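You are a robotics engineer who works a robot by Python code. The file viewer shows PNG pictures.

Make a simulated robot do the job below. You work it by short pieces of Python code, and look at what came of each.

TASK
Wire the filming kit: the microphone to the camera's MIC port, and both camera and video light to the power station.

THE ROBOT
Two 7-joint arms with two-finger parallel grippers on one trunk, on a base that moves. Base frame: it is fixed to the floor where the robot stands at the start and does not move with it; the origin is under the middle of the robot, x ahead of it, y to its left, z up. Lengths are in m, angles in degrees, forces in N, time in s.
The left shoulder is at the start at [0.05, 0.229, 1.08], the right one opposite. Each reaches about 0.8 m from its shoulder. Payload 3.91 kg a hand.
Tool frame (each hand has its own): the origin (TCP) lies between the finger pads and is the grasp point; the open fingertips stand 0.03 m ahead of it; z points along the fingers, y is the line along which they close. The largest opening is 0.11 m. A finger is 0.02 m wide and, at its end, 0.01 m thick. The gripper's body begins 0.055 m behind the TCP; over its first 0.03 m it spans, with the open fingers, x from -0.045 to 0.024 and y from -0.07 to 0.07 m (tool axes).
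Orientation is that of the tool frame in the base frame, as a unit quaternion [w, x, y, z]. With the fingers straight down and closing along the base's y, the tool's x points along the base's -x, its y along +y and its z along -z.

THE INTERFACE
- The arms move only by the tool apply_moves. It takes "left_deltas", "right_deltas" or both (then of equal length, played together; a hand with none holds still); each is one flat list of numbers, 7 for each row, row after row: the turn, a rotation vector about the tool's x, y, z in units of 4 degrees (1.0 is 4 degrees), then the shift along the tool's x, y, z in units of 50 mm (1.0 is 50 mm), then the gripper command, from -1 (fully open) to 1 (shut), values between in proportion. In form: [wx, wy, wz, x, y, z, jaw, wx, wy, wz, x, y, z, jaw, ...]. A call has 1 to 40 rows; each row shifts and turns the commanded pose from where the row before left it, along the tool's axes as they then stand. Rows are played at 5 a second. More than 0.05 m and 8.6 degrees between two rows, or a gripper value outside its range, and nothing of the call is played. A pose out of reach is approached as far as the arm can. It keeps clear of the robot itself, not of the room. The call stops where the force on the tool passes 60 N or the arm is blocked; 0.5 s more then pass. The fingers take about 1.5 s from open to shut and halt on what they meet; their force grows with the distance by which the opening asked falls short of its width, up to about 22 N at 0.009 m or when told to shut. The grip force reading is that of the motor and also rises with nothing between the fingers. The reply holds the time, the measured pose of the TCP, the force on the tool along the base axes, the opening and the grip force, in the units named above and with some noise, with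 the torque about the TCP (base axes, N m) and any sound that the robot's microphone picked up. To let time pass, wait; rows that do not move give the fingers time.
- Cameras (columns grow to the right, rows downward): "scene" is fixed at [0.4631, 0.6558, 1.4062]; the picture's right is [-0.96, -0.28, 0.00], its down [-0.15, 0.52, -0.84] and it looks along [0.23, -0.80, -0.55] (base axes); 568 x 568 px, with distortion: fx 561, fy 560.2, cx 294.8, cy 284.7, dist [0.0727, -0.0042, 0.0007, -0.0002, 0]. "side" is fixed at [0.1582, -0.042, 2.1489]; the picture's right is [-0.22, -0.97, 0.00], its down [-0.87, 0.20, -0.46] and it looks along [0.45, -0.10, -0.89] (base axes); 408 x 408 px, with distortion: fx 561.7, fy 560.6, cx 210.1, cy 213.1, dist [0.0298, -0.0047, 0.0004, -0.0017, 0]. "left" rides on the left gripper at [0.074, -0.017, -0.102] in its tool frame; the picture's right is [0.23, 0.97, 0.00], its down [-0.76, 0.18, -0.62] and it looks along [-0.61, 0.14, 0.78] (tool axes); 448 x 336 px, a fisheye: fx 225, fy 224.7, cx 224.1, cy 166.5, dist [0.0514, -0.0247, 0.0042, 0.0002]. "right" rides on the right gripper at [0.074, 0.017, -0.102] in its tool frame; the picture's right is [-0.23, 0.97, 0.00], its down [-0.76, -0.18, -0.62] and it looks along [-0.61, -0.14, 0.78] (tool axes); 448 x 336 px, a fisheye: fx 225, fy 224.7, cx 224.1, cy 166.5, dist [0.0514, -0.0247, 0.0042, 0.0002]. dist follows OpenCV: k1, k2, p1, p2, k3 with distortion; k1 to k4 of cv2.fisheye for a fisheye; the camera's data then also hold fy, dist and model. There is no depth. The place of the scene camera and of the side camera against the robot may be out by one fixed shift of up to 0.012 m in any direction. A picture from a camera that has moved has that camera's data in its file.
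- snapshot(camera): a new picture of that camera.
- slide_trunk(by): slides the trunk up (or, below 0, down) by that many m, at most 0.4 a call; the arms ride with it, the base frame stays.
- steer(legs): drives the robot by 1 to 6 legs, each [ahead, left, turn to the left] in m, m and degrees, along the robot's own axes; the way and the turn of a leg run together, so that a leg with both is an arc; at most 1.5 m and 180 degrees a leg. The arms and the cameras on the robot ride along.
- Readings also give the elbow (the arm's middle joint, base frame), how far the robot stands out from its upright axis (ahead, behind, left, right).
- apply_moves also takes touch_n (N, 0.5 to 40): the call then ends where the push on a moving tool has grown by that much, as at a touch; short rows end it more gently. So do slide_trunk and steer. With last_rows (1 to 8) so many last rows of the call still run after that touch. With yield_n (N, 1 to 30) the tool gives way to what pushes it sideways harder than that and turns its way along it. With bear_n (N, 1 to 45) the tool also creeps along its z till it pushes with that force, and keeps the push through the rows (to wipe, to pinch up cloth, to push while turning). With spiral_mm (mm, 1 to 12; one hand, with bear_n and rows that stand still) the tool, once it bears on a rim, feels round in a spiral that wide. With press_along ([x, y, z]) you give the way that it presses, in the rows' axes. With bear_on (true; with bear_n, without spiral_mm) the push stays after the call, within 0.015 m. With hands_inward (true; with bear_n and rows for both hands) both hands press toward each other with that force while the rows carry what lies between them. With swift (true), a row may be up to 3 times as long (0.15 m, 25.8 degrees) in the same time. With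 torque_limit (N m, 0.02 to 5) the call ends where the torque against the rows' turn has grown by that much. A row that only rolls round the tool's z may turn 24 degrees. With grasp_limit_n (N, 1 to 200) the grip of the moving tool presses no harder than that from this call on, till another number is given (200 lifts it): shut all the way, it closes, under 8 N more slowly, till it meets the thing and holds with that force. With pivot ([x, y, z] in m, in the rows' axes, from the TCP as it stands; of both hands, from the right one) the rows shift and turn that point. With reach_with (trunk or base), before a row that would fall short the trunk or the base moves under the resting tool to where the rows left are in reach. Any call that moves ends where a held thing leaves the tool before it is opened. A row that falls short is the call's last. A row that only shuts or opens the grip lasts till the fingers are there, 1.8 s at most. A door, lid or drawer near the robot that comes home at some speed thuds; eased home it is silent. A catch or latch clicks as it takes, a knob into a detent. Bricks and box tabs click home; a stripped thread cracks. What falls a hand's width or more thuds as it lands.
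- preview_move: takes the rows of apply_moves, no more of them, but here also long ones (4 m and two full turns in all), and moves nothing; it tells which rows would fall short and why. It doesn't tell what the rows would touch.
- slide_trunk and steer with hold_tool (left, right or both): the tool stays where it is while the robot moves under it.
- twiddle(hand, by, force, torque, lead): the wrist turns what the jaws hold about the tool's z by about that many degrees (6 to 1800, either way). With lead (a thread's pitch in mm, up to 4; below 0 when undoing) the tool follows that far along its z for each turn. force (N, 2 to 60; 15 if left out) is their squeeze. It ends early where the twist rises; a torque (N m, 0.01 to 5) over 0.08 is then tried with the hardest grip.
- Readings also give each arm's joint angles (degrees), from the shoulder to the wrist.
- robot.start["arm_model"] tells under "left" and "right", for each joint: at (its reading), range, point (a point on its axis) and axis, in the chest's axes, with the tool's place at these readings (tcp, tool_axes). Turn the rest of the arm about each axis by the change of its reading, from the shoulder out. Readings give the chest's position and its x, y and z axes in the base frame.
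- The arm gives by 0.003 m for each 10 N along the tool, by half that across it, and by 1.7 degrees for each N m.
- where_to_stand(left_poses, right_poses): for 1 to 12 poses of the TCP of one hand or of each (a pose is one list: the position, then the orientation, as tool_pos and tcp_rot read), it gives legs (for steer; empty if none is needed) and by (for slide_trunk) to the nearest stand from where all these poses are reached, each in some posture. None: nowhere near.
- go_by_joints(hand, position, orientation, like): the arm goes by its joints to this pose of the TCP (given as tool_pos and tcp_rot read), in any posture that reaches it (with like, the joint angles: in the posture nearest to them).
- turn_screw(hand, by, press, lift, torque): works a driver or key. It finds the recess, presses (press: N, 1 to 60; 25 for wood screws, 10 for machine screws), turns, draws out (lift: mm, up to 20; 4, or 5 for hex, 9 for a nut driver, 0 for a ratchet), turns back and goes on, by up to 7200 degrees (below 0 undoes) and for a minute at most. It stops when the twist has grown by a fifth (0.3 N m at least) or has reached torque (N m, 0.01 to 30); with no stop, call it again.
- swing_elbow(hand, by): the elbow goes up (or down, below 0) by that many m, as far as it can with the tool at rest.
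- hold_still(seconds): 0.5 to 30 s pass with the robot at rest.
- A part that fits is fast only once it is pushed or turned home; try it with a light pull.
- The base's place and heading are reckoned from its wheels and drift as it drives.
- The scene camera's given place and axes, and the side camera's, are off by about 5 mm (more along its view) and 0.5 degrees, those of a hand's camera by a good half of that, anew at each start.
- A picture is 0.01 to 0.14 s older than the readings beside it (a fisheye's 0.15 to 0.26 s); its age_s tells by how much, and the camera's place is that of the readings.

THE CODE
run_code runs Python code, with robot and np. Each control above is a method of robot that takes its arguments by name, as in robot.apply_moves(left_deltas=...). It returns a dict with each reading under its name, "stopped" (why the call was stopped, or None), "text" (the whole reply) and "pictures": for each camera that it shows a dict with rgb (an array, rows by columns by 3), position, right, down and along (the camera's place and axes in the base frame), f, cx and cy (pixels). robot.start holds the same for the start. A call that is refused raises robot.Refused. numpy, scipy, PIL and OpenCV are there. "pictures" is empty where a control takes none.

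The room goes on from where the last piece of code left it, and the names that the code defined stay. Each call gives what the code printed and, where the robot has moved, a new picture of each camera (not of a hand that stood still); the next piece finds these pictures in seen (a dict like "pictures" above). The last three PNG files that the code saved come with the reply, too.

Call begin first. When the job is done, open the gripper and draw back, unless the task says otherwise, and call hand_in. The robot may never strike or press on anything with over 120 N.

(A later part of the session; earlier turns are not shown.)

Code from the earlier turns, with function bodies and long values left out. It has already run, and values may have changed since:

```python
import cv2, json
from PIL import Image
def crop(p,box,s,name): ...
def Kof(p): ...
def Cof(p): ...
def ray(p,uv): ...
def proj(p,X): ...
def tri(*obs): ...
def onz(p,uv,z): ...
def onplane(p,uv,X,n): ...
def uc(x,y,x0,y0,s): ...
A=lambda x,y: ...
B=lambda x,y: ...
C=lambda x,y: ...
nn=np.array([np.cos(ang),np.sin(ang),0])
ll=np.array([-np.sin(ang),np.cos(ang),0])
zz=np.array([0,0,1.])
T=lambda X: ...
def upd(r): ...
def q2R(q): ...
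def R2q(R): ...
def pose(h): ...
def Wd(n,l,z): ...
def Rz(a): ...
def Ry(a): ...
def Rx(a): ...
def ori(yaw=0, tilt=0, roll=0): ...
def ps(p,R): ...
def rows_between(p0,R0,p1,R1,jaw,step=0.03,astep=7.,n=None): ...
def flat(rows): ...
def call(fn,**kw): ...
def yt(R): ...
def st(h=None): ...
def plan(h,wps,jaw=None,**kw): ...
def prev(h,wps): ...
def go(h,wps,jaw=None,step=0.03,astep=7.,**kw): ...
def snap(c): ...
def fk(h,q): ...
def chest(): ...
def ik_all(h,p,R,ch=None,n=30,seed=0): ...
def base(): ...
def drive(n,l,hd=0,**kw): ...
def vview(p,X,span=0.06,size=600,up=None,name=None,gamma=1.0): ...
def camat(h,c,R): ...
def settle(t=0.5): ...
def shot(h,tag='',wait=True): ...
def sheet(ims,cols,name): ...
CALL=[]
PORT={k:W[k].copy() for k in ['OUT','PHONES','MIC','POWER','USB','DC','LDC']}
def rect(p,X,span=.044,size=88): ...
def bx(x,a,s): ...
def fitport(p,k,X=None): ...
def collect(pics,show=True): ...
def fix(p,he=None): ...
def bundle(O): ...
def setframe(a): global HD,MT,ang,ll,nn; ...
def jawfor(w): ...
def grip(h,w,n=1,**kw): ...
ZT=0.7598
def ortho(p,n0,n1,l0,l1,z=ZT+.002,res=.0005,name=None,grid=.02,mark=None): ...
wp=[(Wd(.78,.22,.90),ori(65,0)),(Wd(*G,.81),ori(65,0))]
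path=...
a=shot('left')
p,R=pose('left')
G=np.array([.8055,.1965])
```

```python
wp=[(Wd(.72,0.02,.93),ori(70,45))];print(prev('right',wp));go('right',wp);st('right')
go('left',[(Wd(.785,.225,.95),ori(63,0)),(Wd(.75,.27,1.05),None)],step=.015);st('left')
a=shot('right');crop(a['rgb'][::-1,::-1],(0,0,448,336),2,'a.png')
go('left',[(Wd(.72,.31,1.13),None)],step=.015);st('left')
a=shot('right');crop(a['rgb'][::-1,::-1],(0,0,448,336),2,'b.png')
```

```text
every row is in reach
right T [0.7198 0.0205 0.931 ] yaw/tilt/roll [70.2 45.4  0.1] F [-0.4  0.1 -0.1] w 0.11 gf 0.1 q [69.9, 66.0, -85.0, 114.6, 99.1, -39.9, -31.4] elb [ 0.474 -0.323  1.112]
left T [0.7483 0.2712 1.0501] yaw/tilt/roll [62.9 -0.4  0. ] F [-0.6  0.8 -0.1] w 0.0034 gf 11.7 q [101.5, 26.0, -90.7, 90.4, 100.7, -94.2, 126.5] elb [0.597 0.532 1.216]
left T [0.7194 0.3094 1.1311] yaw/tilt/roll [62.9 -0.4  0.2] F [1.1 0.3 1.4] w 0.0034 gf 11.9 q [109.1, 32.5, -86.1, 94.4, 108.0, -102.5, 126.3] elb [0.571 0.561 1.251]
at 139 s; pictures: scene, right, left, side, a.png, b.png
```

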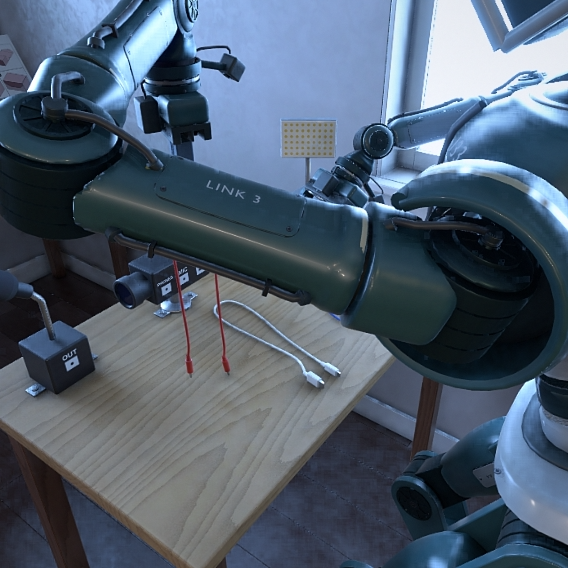

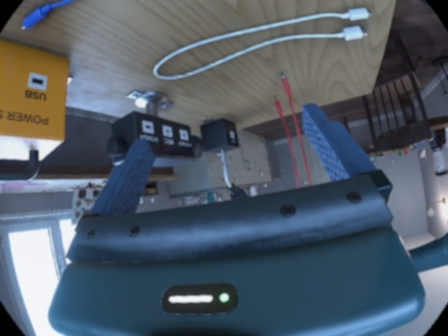

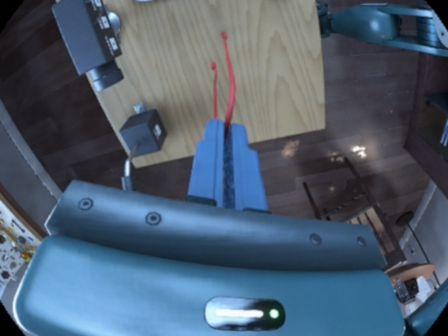

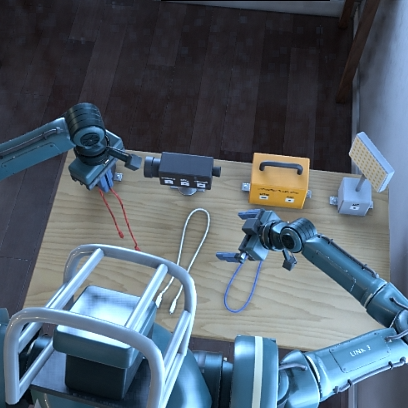

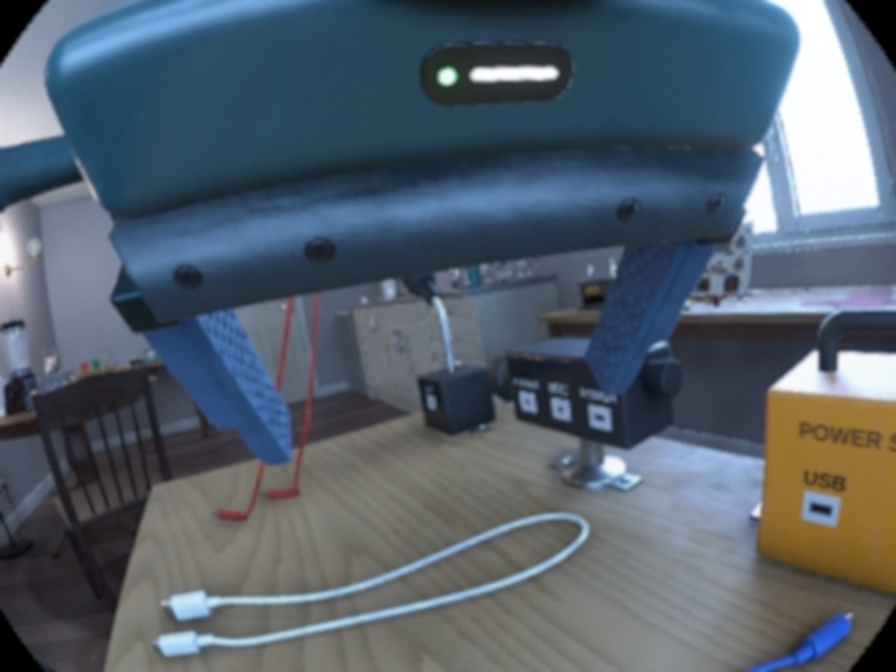

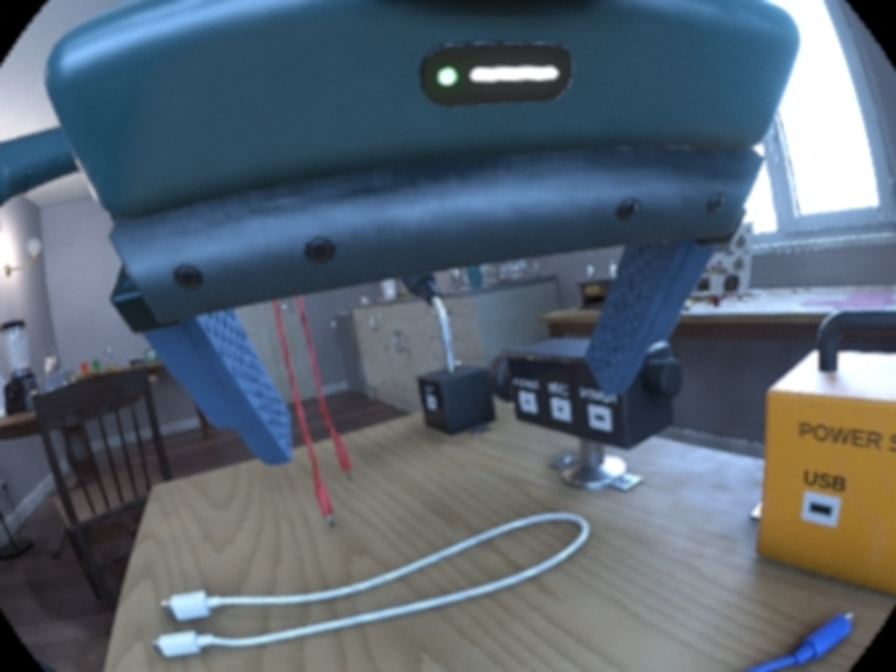

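```python
go('left',[(Wd(.73,.315,1.145),ori(0,0)),(Wd(.75,.32,1.145),ori(-65,0)),(Wd(.85,.32,1.14),None)],step=.01,astep=4);settle(2);st('left')
a=shot('right');ims=[a['rgb'][::-1,::-1]]
go('left',[(Wd(.85,.32,1.115),None),(Wd(.80,.32,1.095),None),(Wd(.76,.32,1.06),None)],step=.008);
a=shot('right');ims.append(a['rgb'][::-1,::-1])
sheet([cv2.resize(m,None,fx=1.8,fy=1.8,interpolation=cv2.INTER_CUBIC) for m in ims],2,'a.png')
```

```text
left T [0.8496 0.322  1.1396] yaw/tilt/roll [-64.9   0.2   0.3] F [-0.1 -0.3  0. ] w 0.0034 gf 12.3 q [107.6, 16.3, -88.7, 53.4, 99.9, -104.7, -27.5] elb [0.607 0.479 1.25 ]
at 158 s; pictures: scene, left, side, a.png
```

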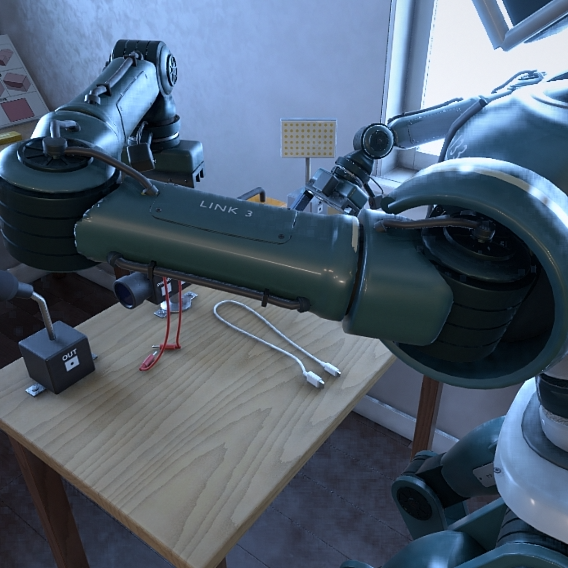

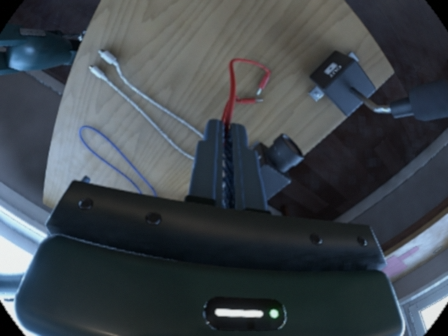

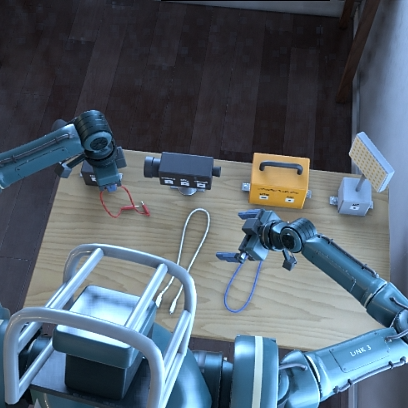

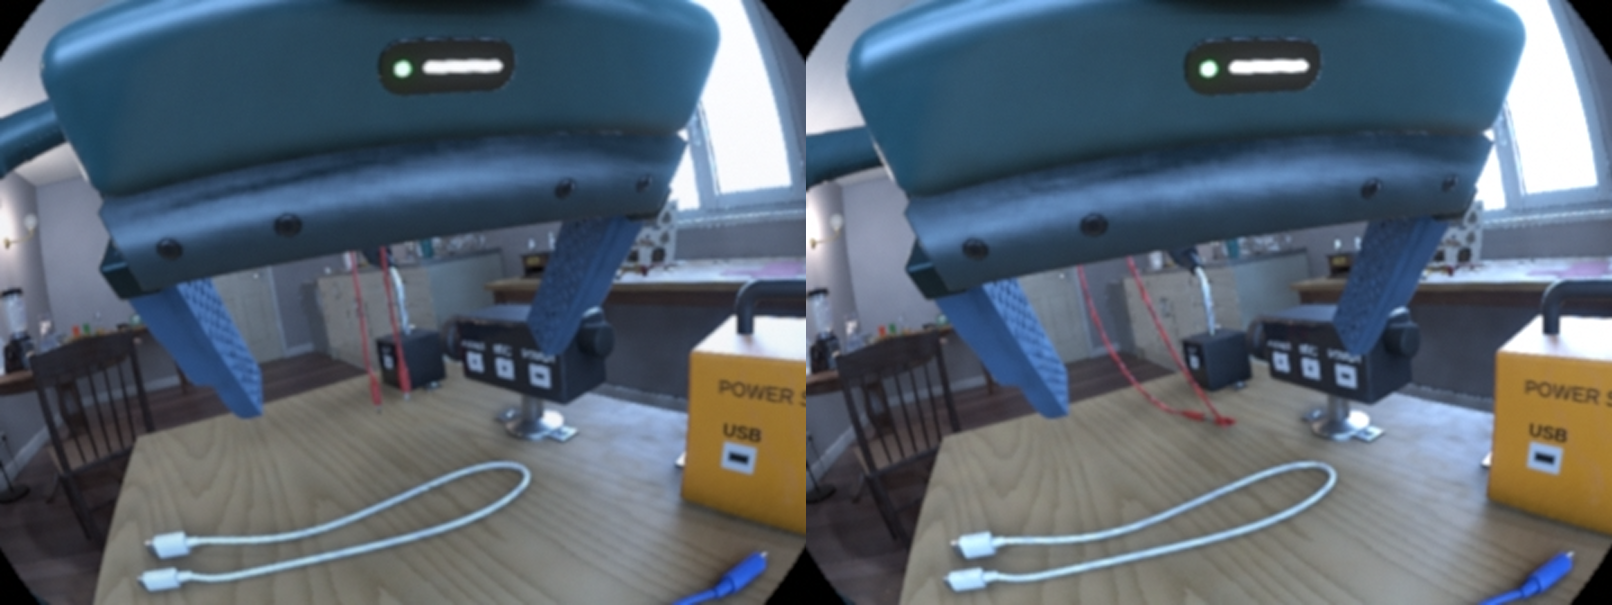

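```python
go('left',[(Wd(.67,.32,1.055),None)],step=.008);
a=shot('left');ortho(a,.6,.92,.2,.46,name='a.png');
```

```text
at 165 s; pictures: scene, left, side, a.png
```

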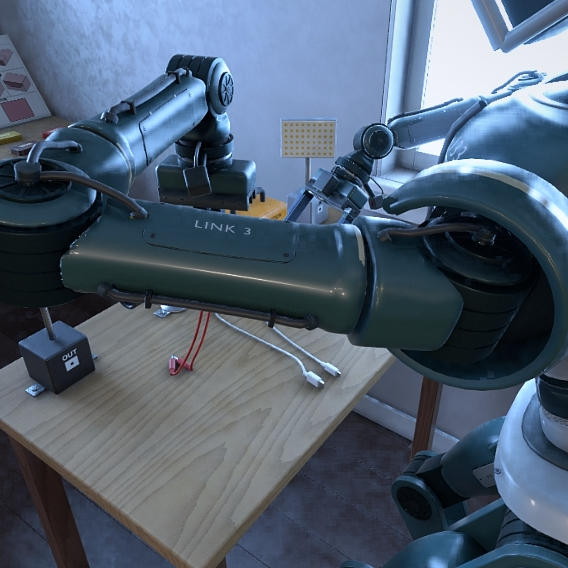

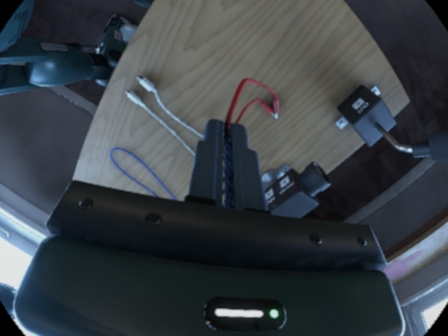

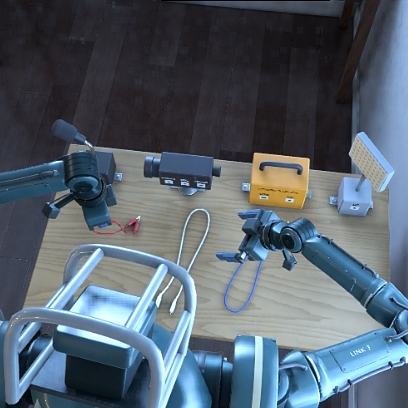

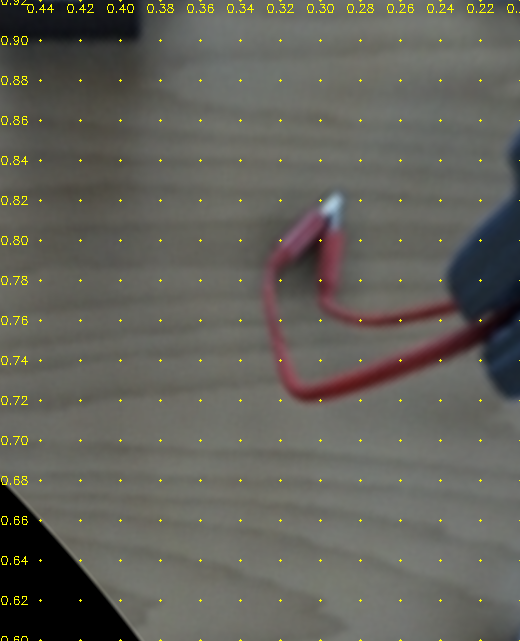

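```python
go('left',[(Wd(.67,.32,1.06),ori(-88,0)),(Wd(.61,.325,1.05),None)],step=.008,astep=4);st('left')
a=shot('left');ortho(a,.6,.92,.2,.46,name='a.png');
```

```text
left T [0.6094 0.3252 1.0488] yaw/tilt/roll [-88.    0.1  -0.2] F [ 0.4  0.9 -0.5] w 0.0034 gf 12.0 q [102.4, 45.0, -86.5, 125.8, 104.6, -94.7, -7.5] elb [0.54  0.618 1.21 ]
at 169 s; pictures: scene, left, side, a.png
```

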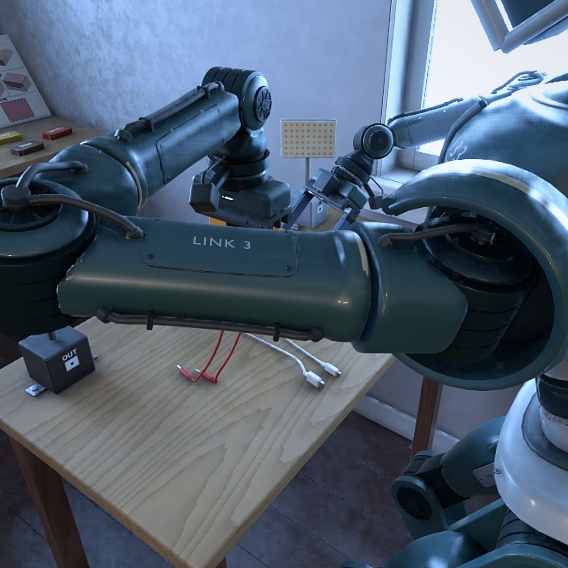

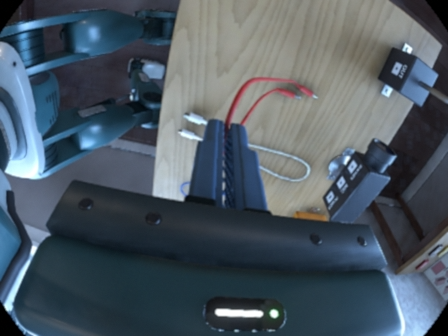

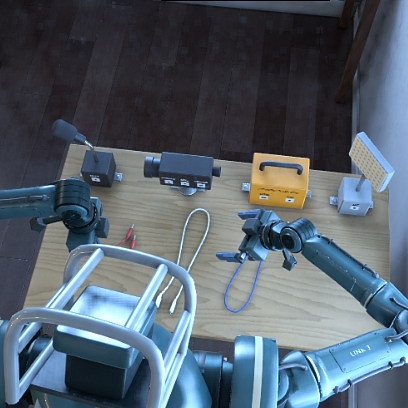

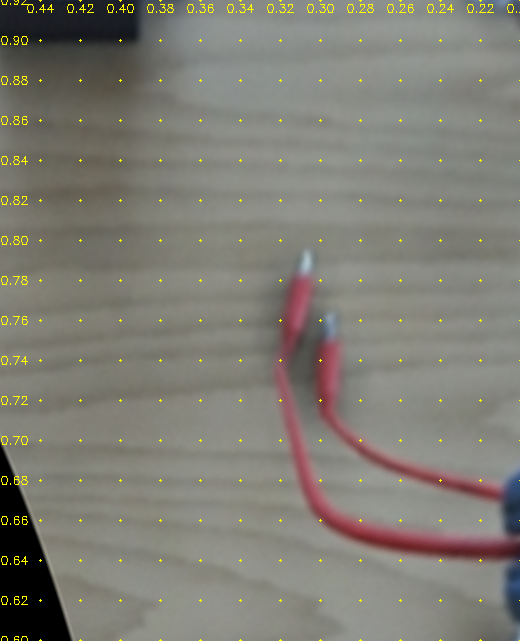

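```python
wp=[(Wd(.585,.335,.98),ori(-92,0)),(Wd(.565,.37,.885),ori(-110,0)),(Wd(.565,.43,.794),ori(-135,0))]
print(prev('left',wp));go('left',wp,step=.008,astep=4,touch_n=4);st('left')
grip('left',.02);go('left',[(Wd(.575,.43,.85),None),(Wd(.68,.36,.90),ori(0,0))],step=.02);grip('left',.11);st('left')
a=shot('left');ortho(a,.5,.92,.1,.55,name='a.png');
```

```text
every row is in reach
left T [0.5679 0.43   0.7961] yaw/tilt/roll [-134.9   -0.1    0. ] F [-0.5  0.1 -0.5] w 0.0034 gf 12.1 q [76.2, 63.8, -114.2, 127.9, 60.7, -66.3, -64.4] elb [0.46  0.679 1.112]
left T [0.678  0.3602 0.898 ] yaw/tilt/roll [ 0.1 -0.1  0.1] F [-0.4 -0.   0.2] w 0.1098 gf 0.1 q [83.2, 46.6, -95.2, 113.0, 81.9, -82.7, 66.0] elb [0.542 0.624 1.128]
at 189 s; pictures: scene, left, side, a.png
```

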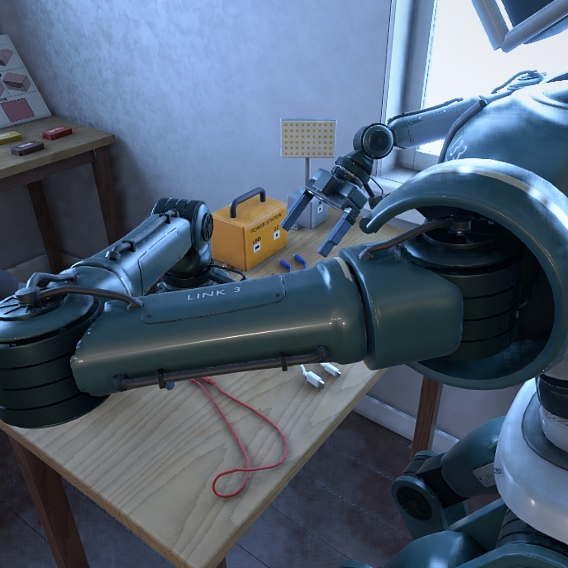

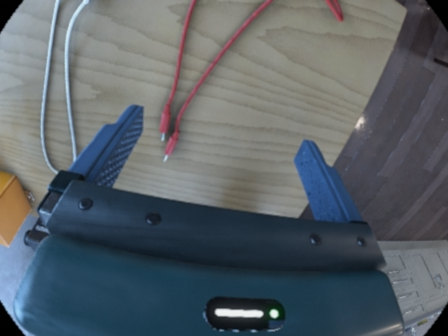

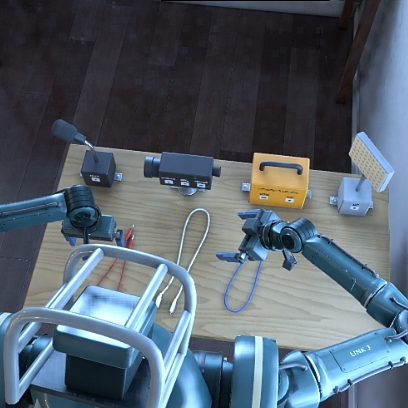

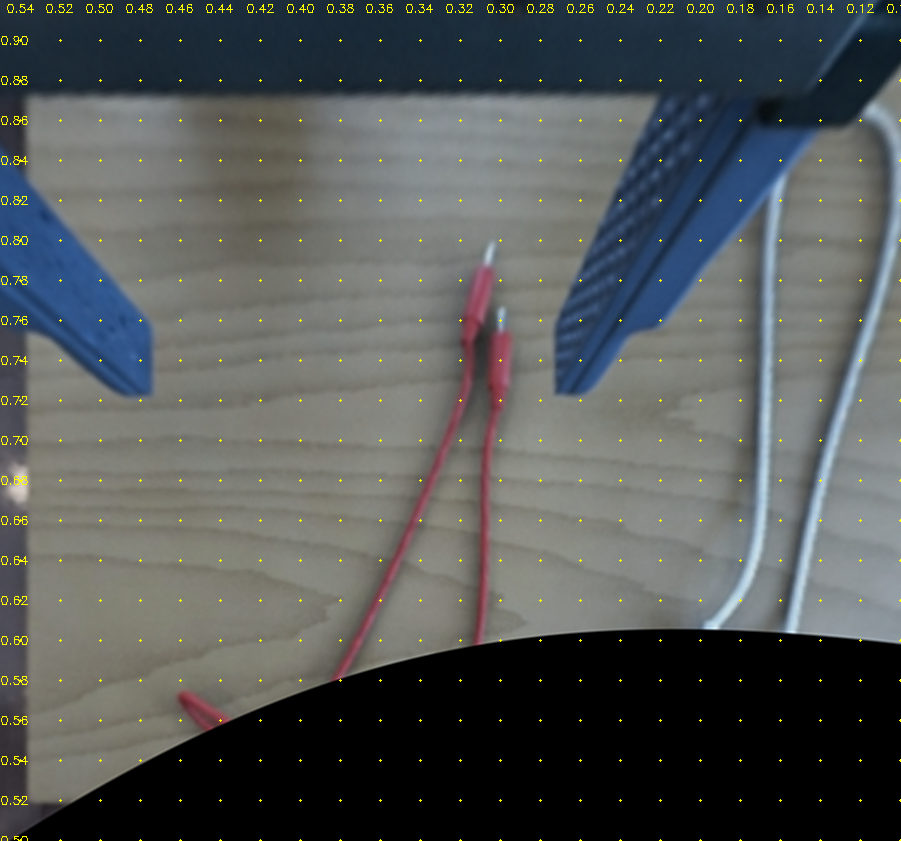

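```python
go('left',[(Wd(.80,.315,.82),ori(-10,0))]);a=shot('left');a1=a
ortho(a,.70,.82,.26,.35,z=ZT+.0045,res=.00015,name='a.png',grid=.01);
go('left',[(Wd(.78,.26,.83),ori(-80,10))]);a=shot('left');a2=a;st('left')
ortho(a,.70,.82,.26,.35,z=ZT+.0045,res=.00015,name='b.png',grid=.01);
```

```text
left T [0.7807 0.2584 0.8297] yaw/tilt/roll [-80.1   9.9  -0. ] F [ 0.1 -0.4 -0.1] w 0.1098 gf 0.1 q [77.1, 24.3, -96.7, 80.4, 84.6, -67.4, -24.8] elb [0.597 0.525 1.089]
at 194 s; pictures: scene, left, side, a.png, b.png
```

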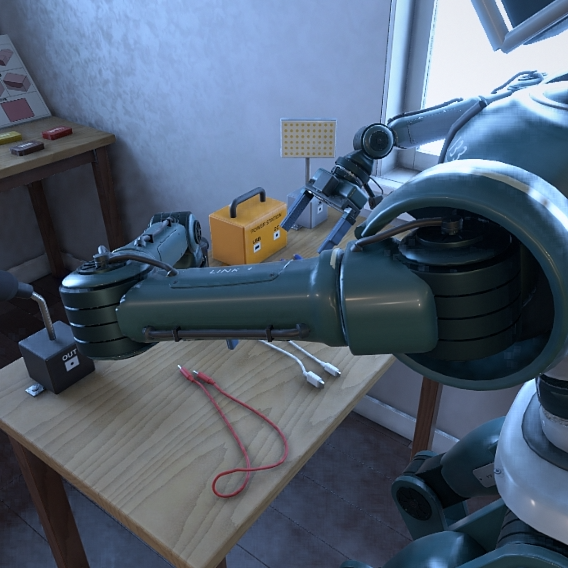

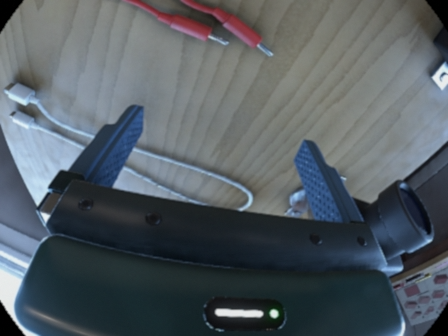

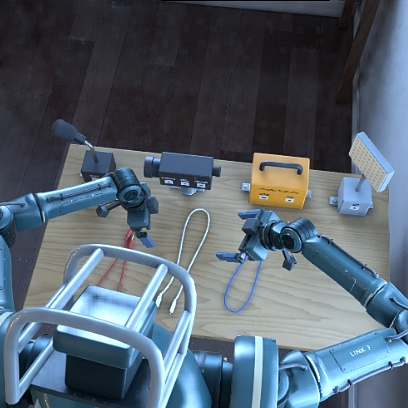

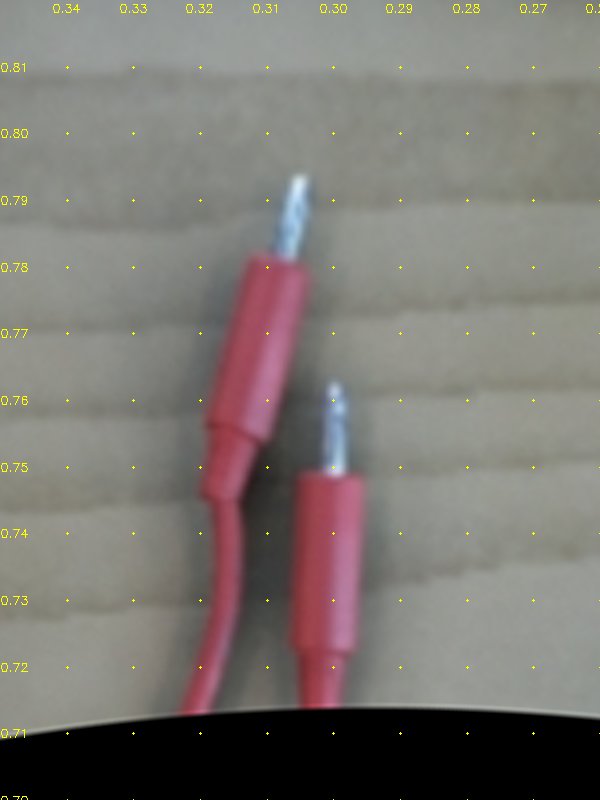

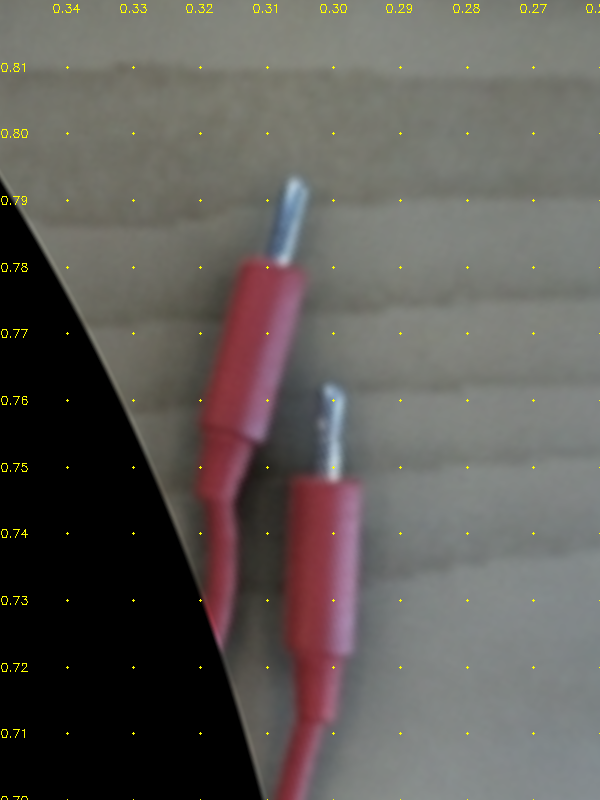

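```python
def tipTCP(n,l,R,zlow):
    # TCP such that the pad's middle line passes (n,l) 5 mm above table and the lowest finger corner is at zlow
    low=min((R@np.array([x,0,.03]))[2] for x in(-.01,.01))
    z=zlow-low; a=R[:,2]; s=(ZT+.005-z)/a[2]
    return Wd(n,l,0)+[0,0,z]-np.array([a[0]*s,a[1]*s,0])
def pick(h,n,l,yaw,tilt,w,lim=200,close=True,roll=0):
    R=ori(yaw,tilt,roll);p=tipTCP(n,l,R,ZT)
    go(h,[(p+[0,0,.035],R)],jaw=jawfor(w));grip(h,w)
    r=go(h,[(p+[0,0,.012],R)],step=.006,touch_n=3);settle()
    go(h,[(p+[0,0,-.003],R)],step=.001,touch_n=1.5);q,_=pose(h)
    print('low corner over table mm',round((q[2]-p[2])*1000,1),'xy err',((q-p)*1000).round(1));
    if close and q[2]-p[2]<.0015:
        grip(h,0,grasp_limit_n=lim);settle();st(h);return True
    return False
ok=pick('left',.7795,.3087,-13.5,0,.016,lim=12)
a=shot('left');p,R=pose('left');vview(fix(a),p+R@[0,0,.02],.08,700,name='a.png');
```

```text
STOPPED: stopped in row 14 (left hand): the force on the tool changed by as much as was asked; the commanded pose now lies on the row's line, as far along as the tool got
low corner over table mm 0.7 xy err [-0.5  0.3  0.7]
left T [0.7788 0.3089 0.7905] yaw/tilt/roll [-13.5  -0.2  -0.1] F [ 0.3 -0.2 -0.6] w 0.0087 gf 14.2 q [73.9, 24.7, -98.1, 76.4, 78.9, -72.4, 39.7] elb [0.594 0.524 1.073]
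at 205 s; pictures: scene, left, side, a.png
```

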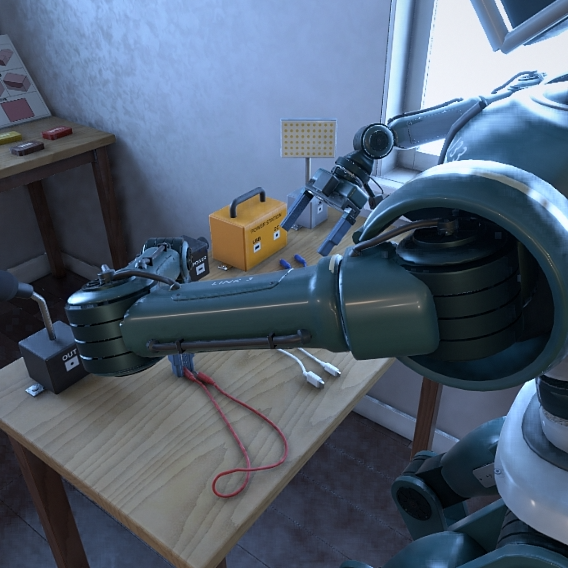

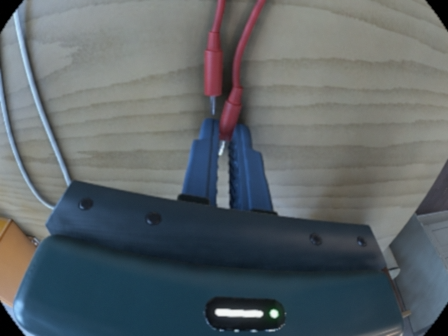

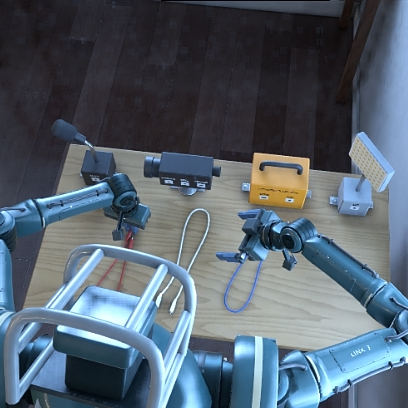

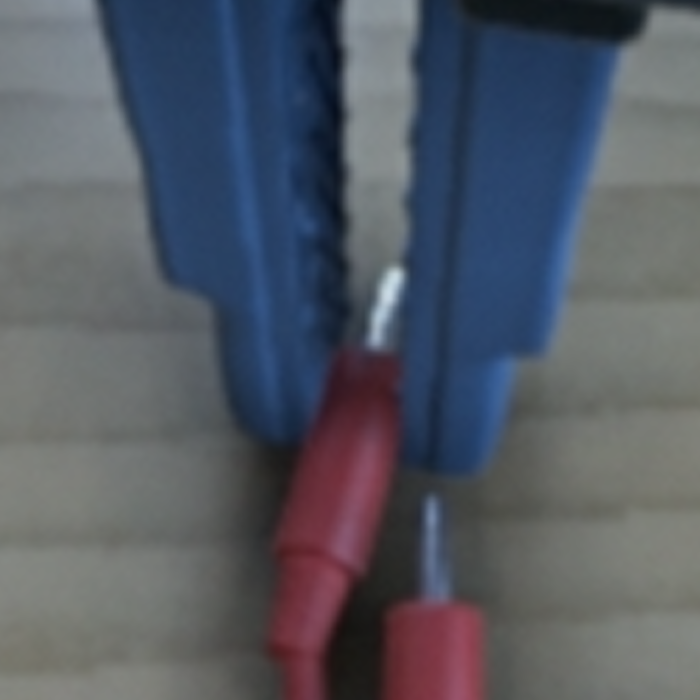

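```python
go('left',[(Wd(.782,.315,.81),None),(Wd(.81,.40,.81),ori(0,0)),(Wd(.81,.41,.7915),None)],step=.01,touch_n=3)
grip('left',.02);go('left',[(Wd(.81,.41,.83),None)],step=.01);grip('left',.08)
go('left',[(Wd(.815,.405,.82),None)]);a=shot('left')
ortho(a,.72,.84,.36,.45,z=ZT+.005,res=.00015,name='a.png',grid=.01);
```

```text
at 214 s; pictures: scene, left, side, a.png
```

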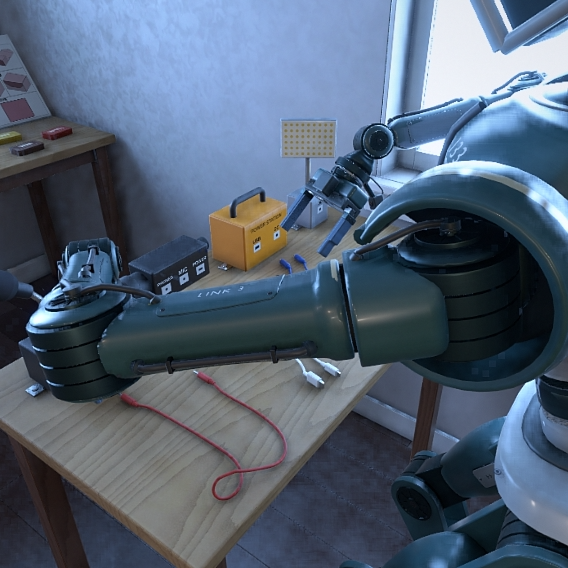

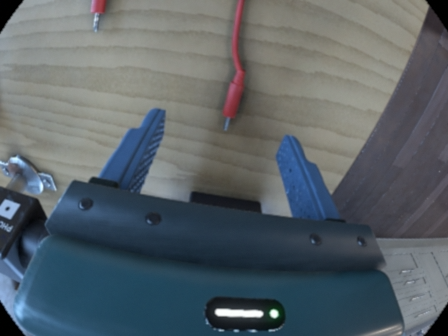

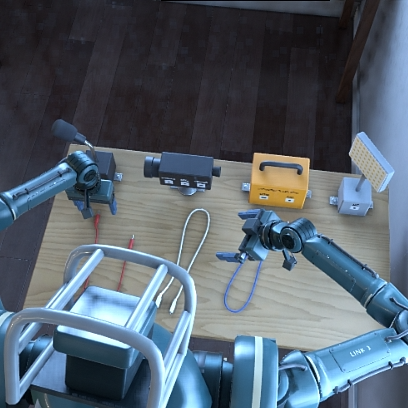

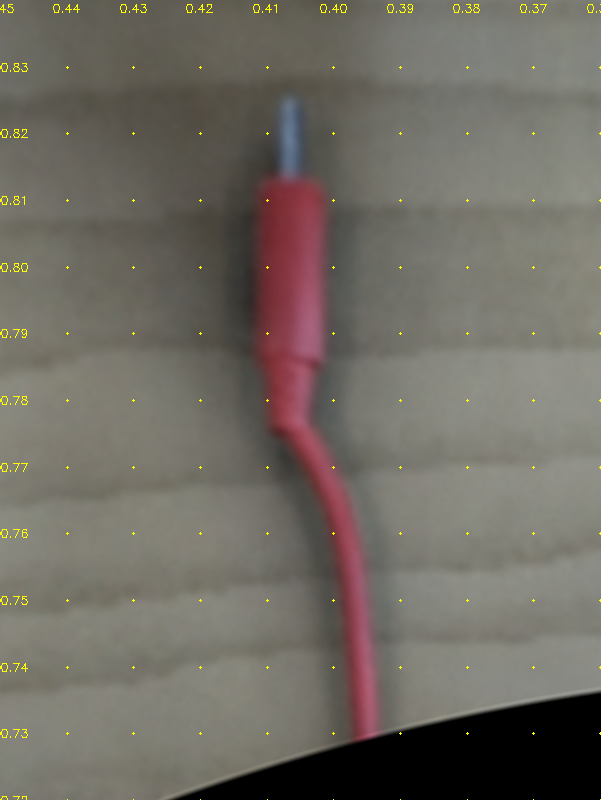

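```python
ok=pick('left',.7975,.4066,-1,10,.024,lim=200)
p,R=pose('left');pg=(p,R)
AX=Rz(-1)@nn
tipW=Wd(.826,.4062,ZT+.005);tipL=R.T@(tipW-p);axL=R.T@AX;print(tipL,axL)
a=shot('left');v=vview(fix(a),p+R@[0,0,.02],.08,700);
def draw(v,pts,name=None,col=(0,255,0)):
    im=v['rgb'].copy()
    for X in pts:
        u=proj(v,X);cv2.drawMarker(im,(int(round(u[0])),int(round(u[1]))),col,0,8)
    if name: Image.fromarray(im).save(name)
    return im
draw(v,[tipW,tipW-AX*.014,tipW-AX*.04],'a.png')
if ok:
    go('left',[(p+Wd(-.02,0,.045),None)],step=.01);st('left')
    tp,Rv=camat('right',Wd(.775,.18,.835),ori(90,50));print(T(tp))
    wp=[(Wd(.72,.15,.90),ori(85,48)),(tp+Wd(-.01,-.03,0.02),Rv)];print(prev('right',wp))
```

```text
STOPPED: stopped in row 15 (left hand): the force on the tool changed by as much as was asked; the commanded pose now lies on the row's line, as far along as the tool got
low corner over table mm 0.5 xy err [-0.4  0.8  0.5]
left T [0.7922 0.4073 0.7916] yaw/tilt/roll [-0.8  9.8  0.1] F [ 0.2 -0.2 -1.1] w 0.0089 gf 21.5 q [72.4, 40.4, -97.0, 85.3, 69.6, -64.2, 48.8] elb [0.552 0.599 1.081]
[-0.0288 -0.0007  0.0322] [-0.9854 -0.0041  0.17  ]
STOPPED: stopped in row 5 (left hand): the held thing left the tool; the commanded pose is now the measured one
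left T [0.7725 0.4063 0.8361] yaw/tilt/roll [-0.8  9.8  0.1] F [ 0.7 -0.2  0.2] w 0.0 gf 17.6 q [75.8, 45.3, -95.2, 95.0, 70.4, -69.7, 51.9] elb [0.54  0.618 1.099]
[0.792  0.3057 0.8261]
every row is in reach
at 226 s; pictures: scene, left, side, a.png
```

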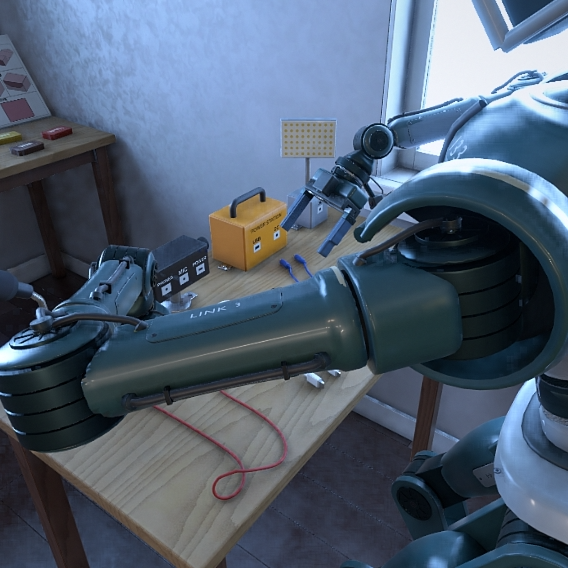

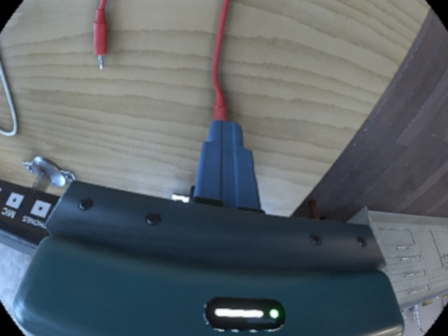

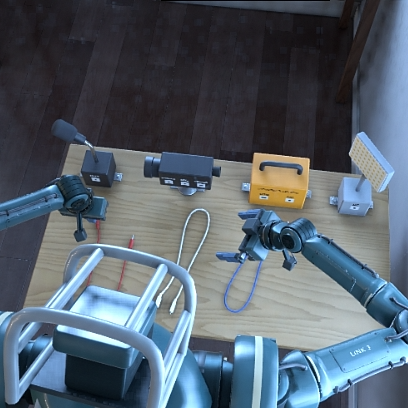

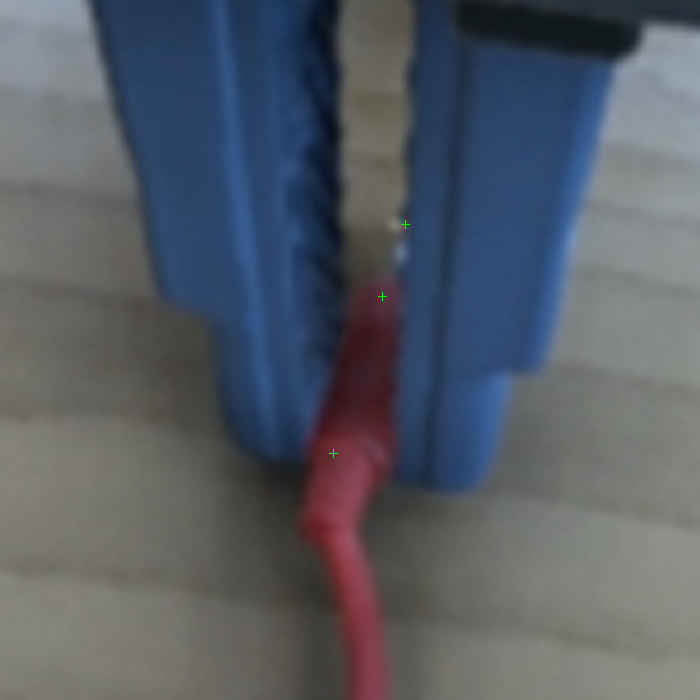

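```python
grip('left',.08)
go('left',[(Wd(.81,.405,.82),ori(0,0))]);a=shot('left')
ortho(a,.72,.84,.36,.45,z=ZT+.005,res=.00015,name='a.png',grid=.01);
```

```text
at 228 s; pictures: scene, left, side, a.png
```

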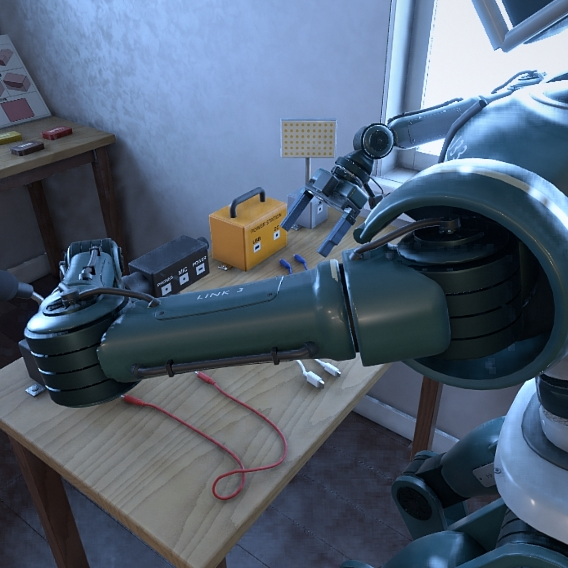

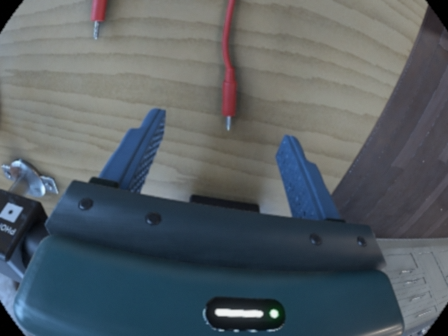

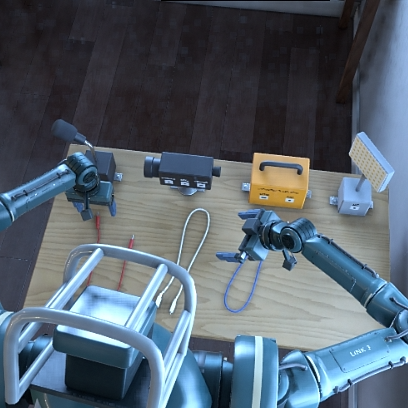

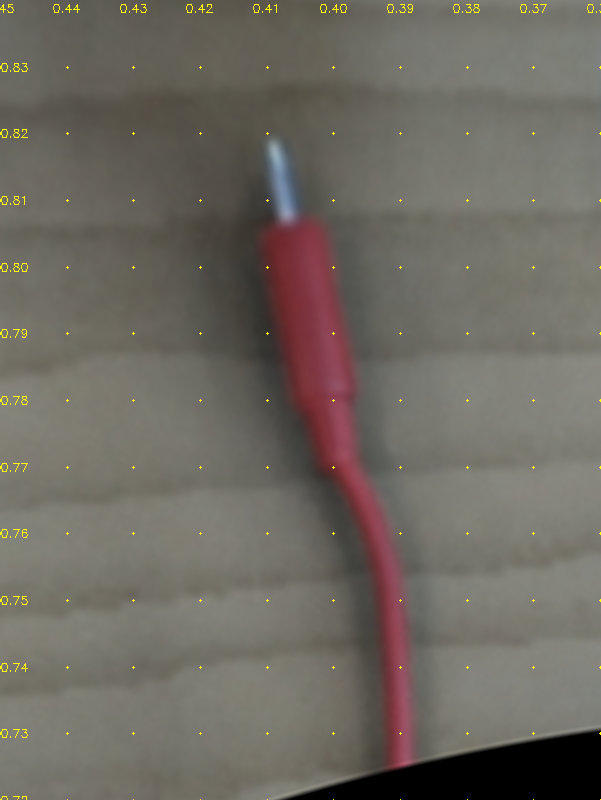

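```python
AX=Rz(10.5)@nn;front=Wd(.8055,.406,ZT+.005);c=T(front-AX*.0135)
ok=pick('left',c[0],c[1],10.5,0,.024,lim=14)
p,R=pose('left')
tipW=front+AX*.014;tipL=R.T@(tipW-p);axL=R.T@AX;print(tipL,axL)
a=shot('left');v=vview(fix(a),p+R@[0,0,.02],.08,700);
draw(v,[tipW,tipW-AX*.014,tipW-AX*.04],'a.png')
if ok:
    go('left',[(p+[0,0,.02],None),(Wd(.79,.41,.835),ori(0,0))],step=.005);st('left')
    tp,Rv=camat('right',Wd(.775,.18,.84),ori(90,50));print(T(tp))
    wp=[(Wd(.72,.15,.90),ori(85,48)),(tp,Rv)];t=prev('right',wp);print(t)
    if t.startswith('every'):
        go('right',wp,touch_n=5);st('right')
        b=shot('right');p,R=pose('left');v=vview(fix(b),p+R@[0,0,.02],.12,800,up=zz);draw(v,[p+R@(tipL-axL*s) for s in(0,.014,.04)],'b.png')
```

```text
STOPPED: stopped in row 15 (left hand): the force on the tool changed by as much as was asked; the commanded pose now lies on the row's line, as far along as the tool got
low corner over table mm -0.5 xy err [-0.4  0.5 -0.5]
left T [0.7917 0.4037 0.7893] yaw/tilt/roll [10.3 -0.2  0.1] F [-0.7 -0.5  0.7] w 0.0087 gf 12.9 q [72.6, 35.6, -95.2, 75.9, 79.7, -72.1, 51.7] elb [0.569 0.578 1.08 ]
[-0.028  -0.0002  0.0244] [-1.      0.0036 -0.0042]
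left T [0.791  0.4111 0.8375] yaw/tilt/roll [ 0. -0.  0.] F [-0.2 -0.2  0.5] w 0.0087 gf 13.3 q [76.6, 38.9, -93.4, 81.2, 81.3, -76.8, 42.4] elb [0.564 0.589 1.096]
[0.792  0.3057 0.8311]
every row is in reach
right T [0.7933 0.3055 0.8302] yaw/tilt/roll [89.5 50.  -0.2] F [ 0.1 -0.6  0.2] w 0.11 gf 0.1 q [63.1, 7.9, -84.1, 60.2, 106.4, -42.1, -56.9] elb [ 0.609 -0.068  1.016]
at 253 s; pictures: scene, right, left, side, a.png, b.png
```

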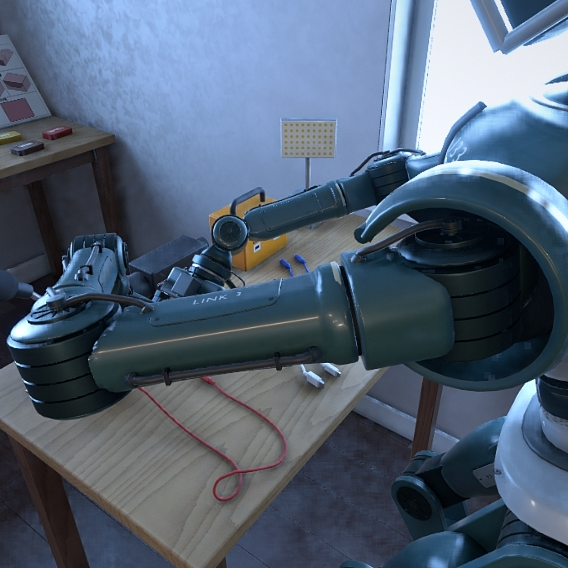

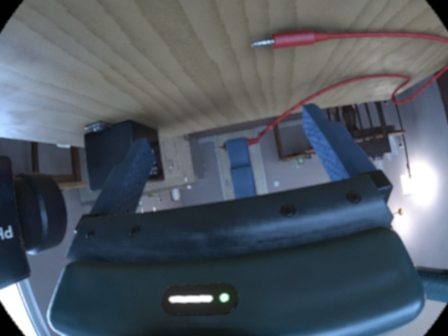

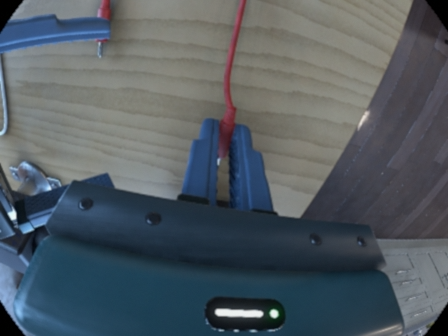

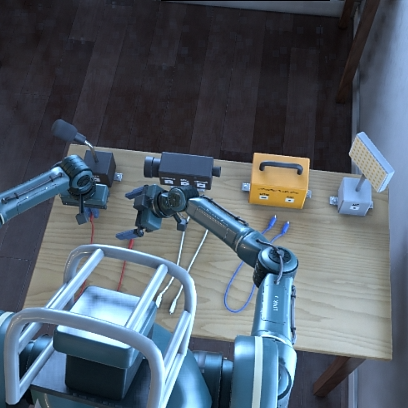

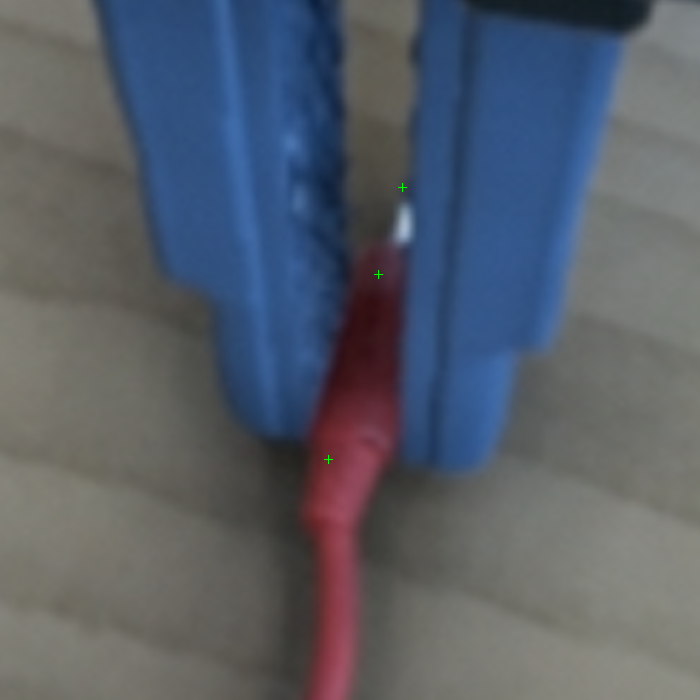

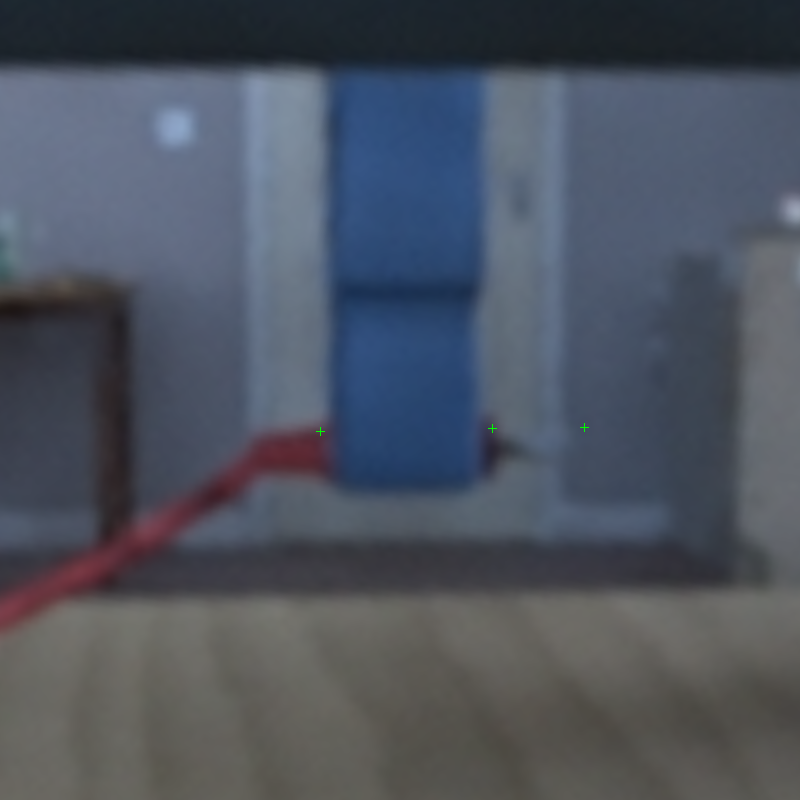

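```python
grip('right',.004)
tipL=np.array([-.027,0,.0255]);axL=np.array([-1.,0,0])
def tcp_for(tip,R): return tip-R@tipL
R=ori(0,0);tp=tcp_for(PORT['OUT']-nn*.006,R)
go('left',[(tp-nn*.02,R),(tp,R)],step=.008,touch_n=2);settle();st('left')
def look2(h,k,span=.06,o=None):
    o=o or {'left':'right','right':'left'}[h]
    a=shot(h);b=shot(o,wait=False);p,R=pose(h);t=p+R@tipL
    va=vview(fix(a),t,span,700);vb=vview(fix(b),t,span,700,up=zz)
    ims=[]
    for v in(va,vb):
        v2=dict(v);v2['rgb']=draw(v,[t,t-R@axL*.014]);ims.append(draw(v2,[PORT[k]],col=(255,255,0)))
    sheet(ims,2,'a.png');print('tip-port mm',(T(t-PORT[k])*1000).round(1));return va,vb
va,vb=look2('left','OUT')
```

```text
left T [0.8662 0.4245 0.8252] yaw/tilt/roll [ 0.1 -0.   0.1] F [-0.1 -0.1 -0.1] w 0.0087 gf 13.3 q [75.6, 26.3, -90.4, 52.2, 83.8, -76.8, 25.6] elb [0.593 0.532 1.085]
tip-port mm [-6.8 -1.1 -1.5]
at 261 s; pictures: scene, right, left, side, a.png
```

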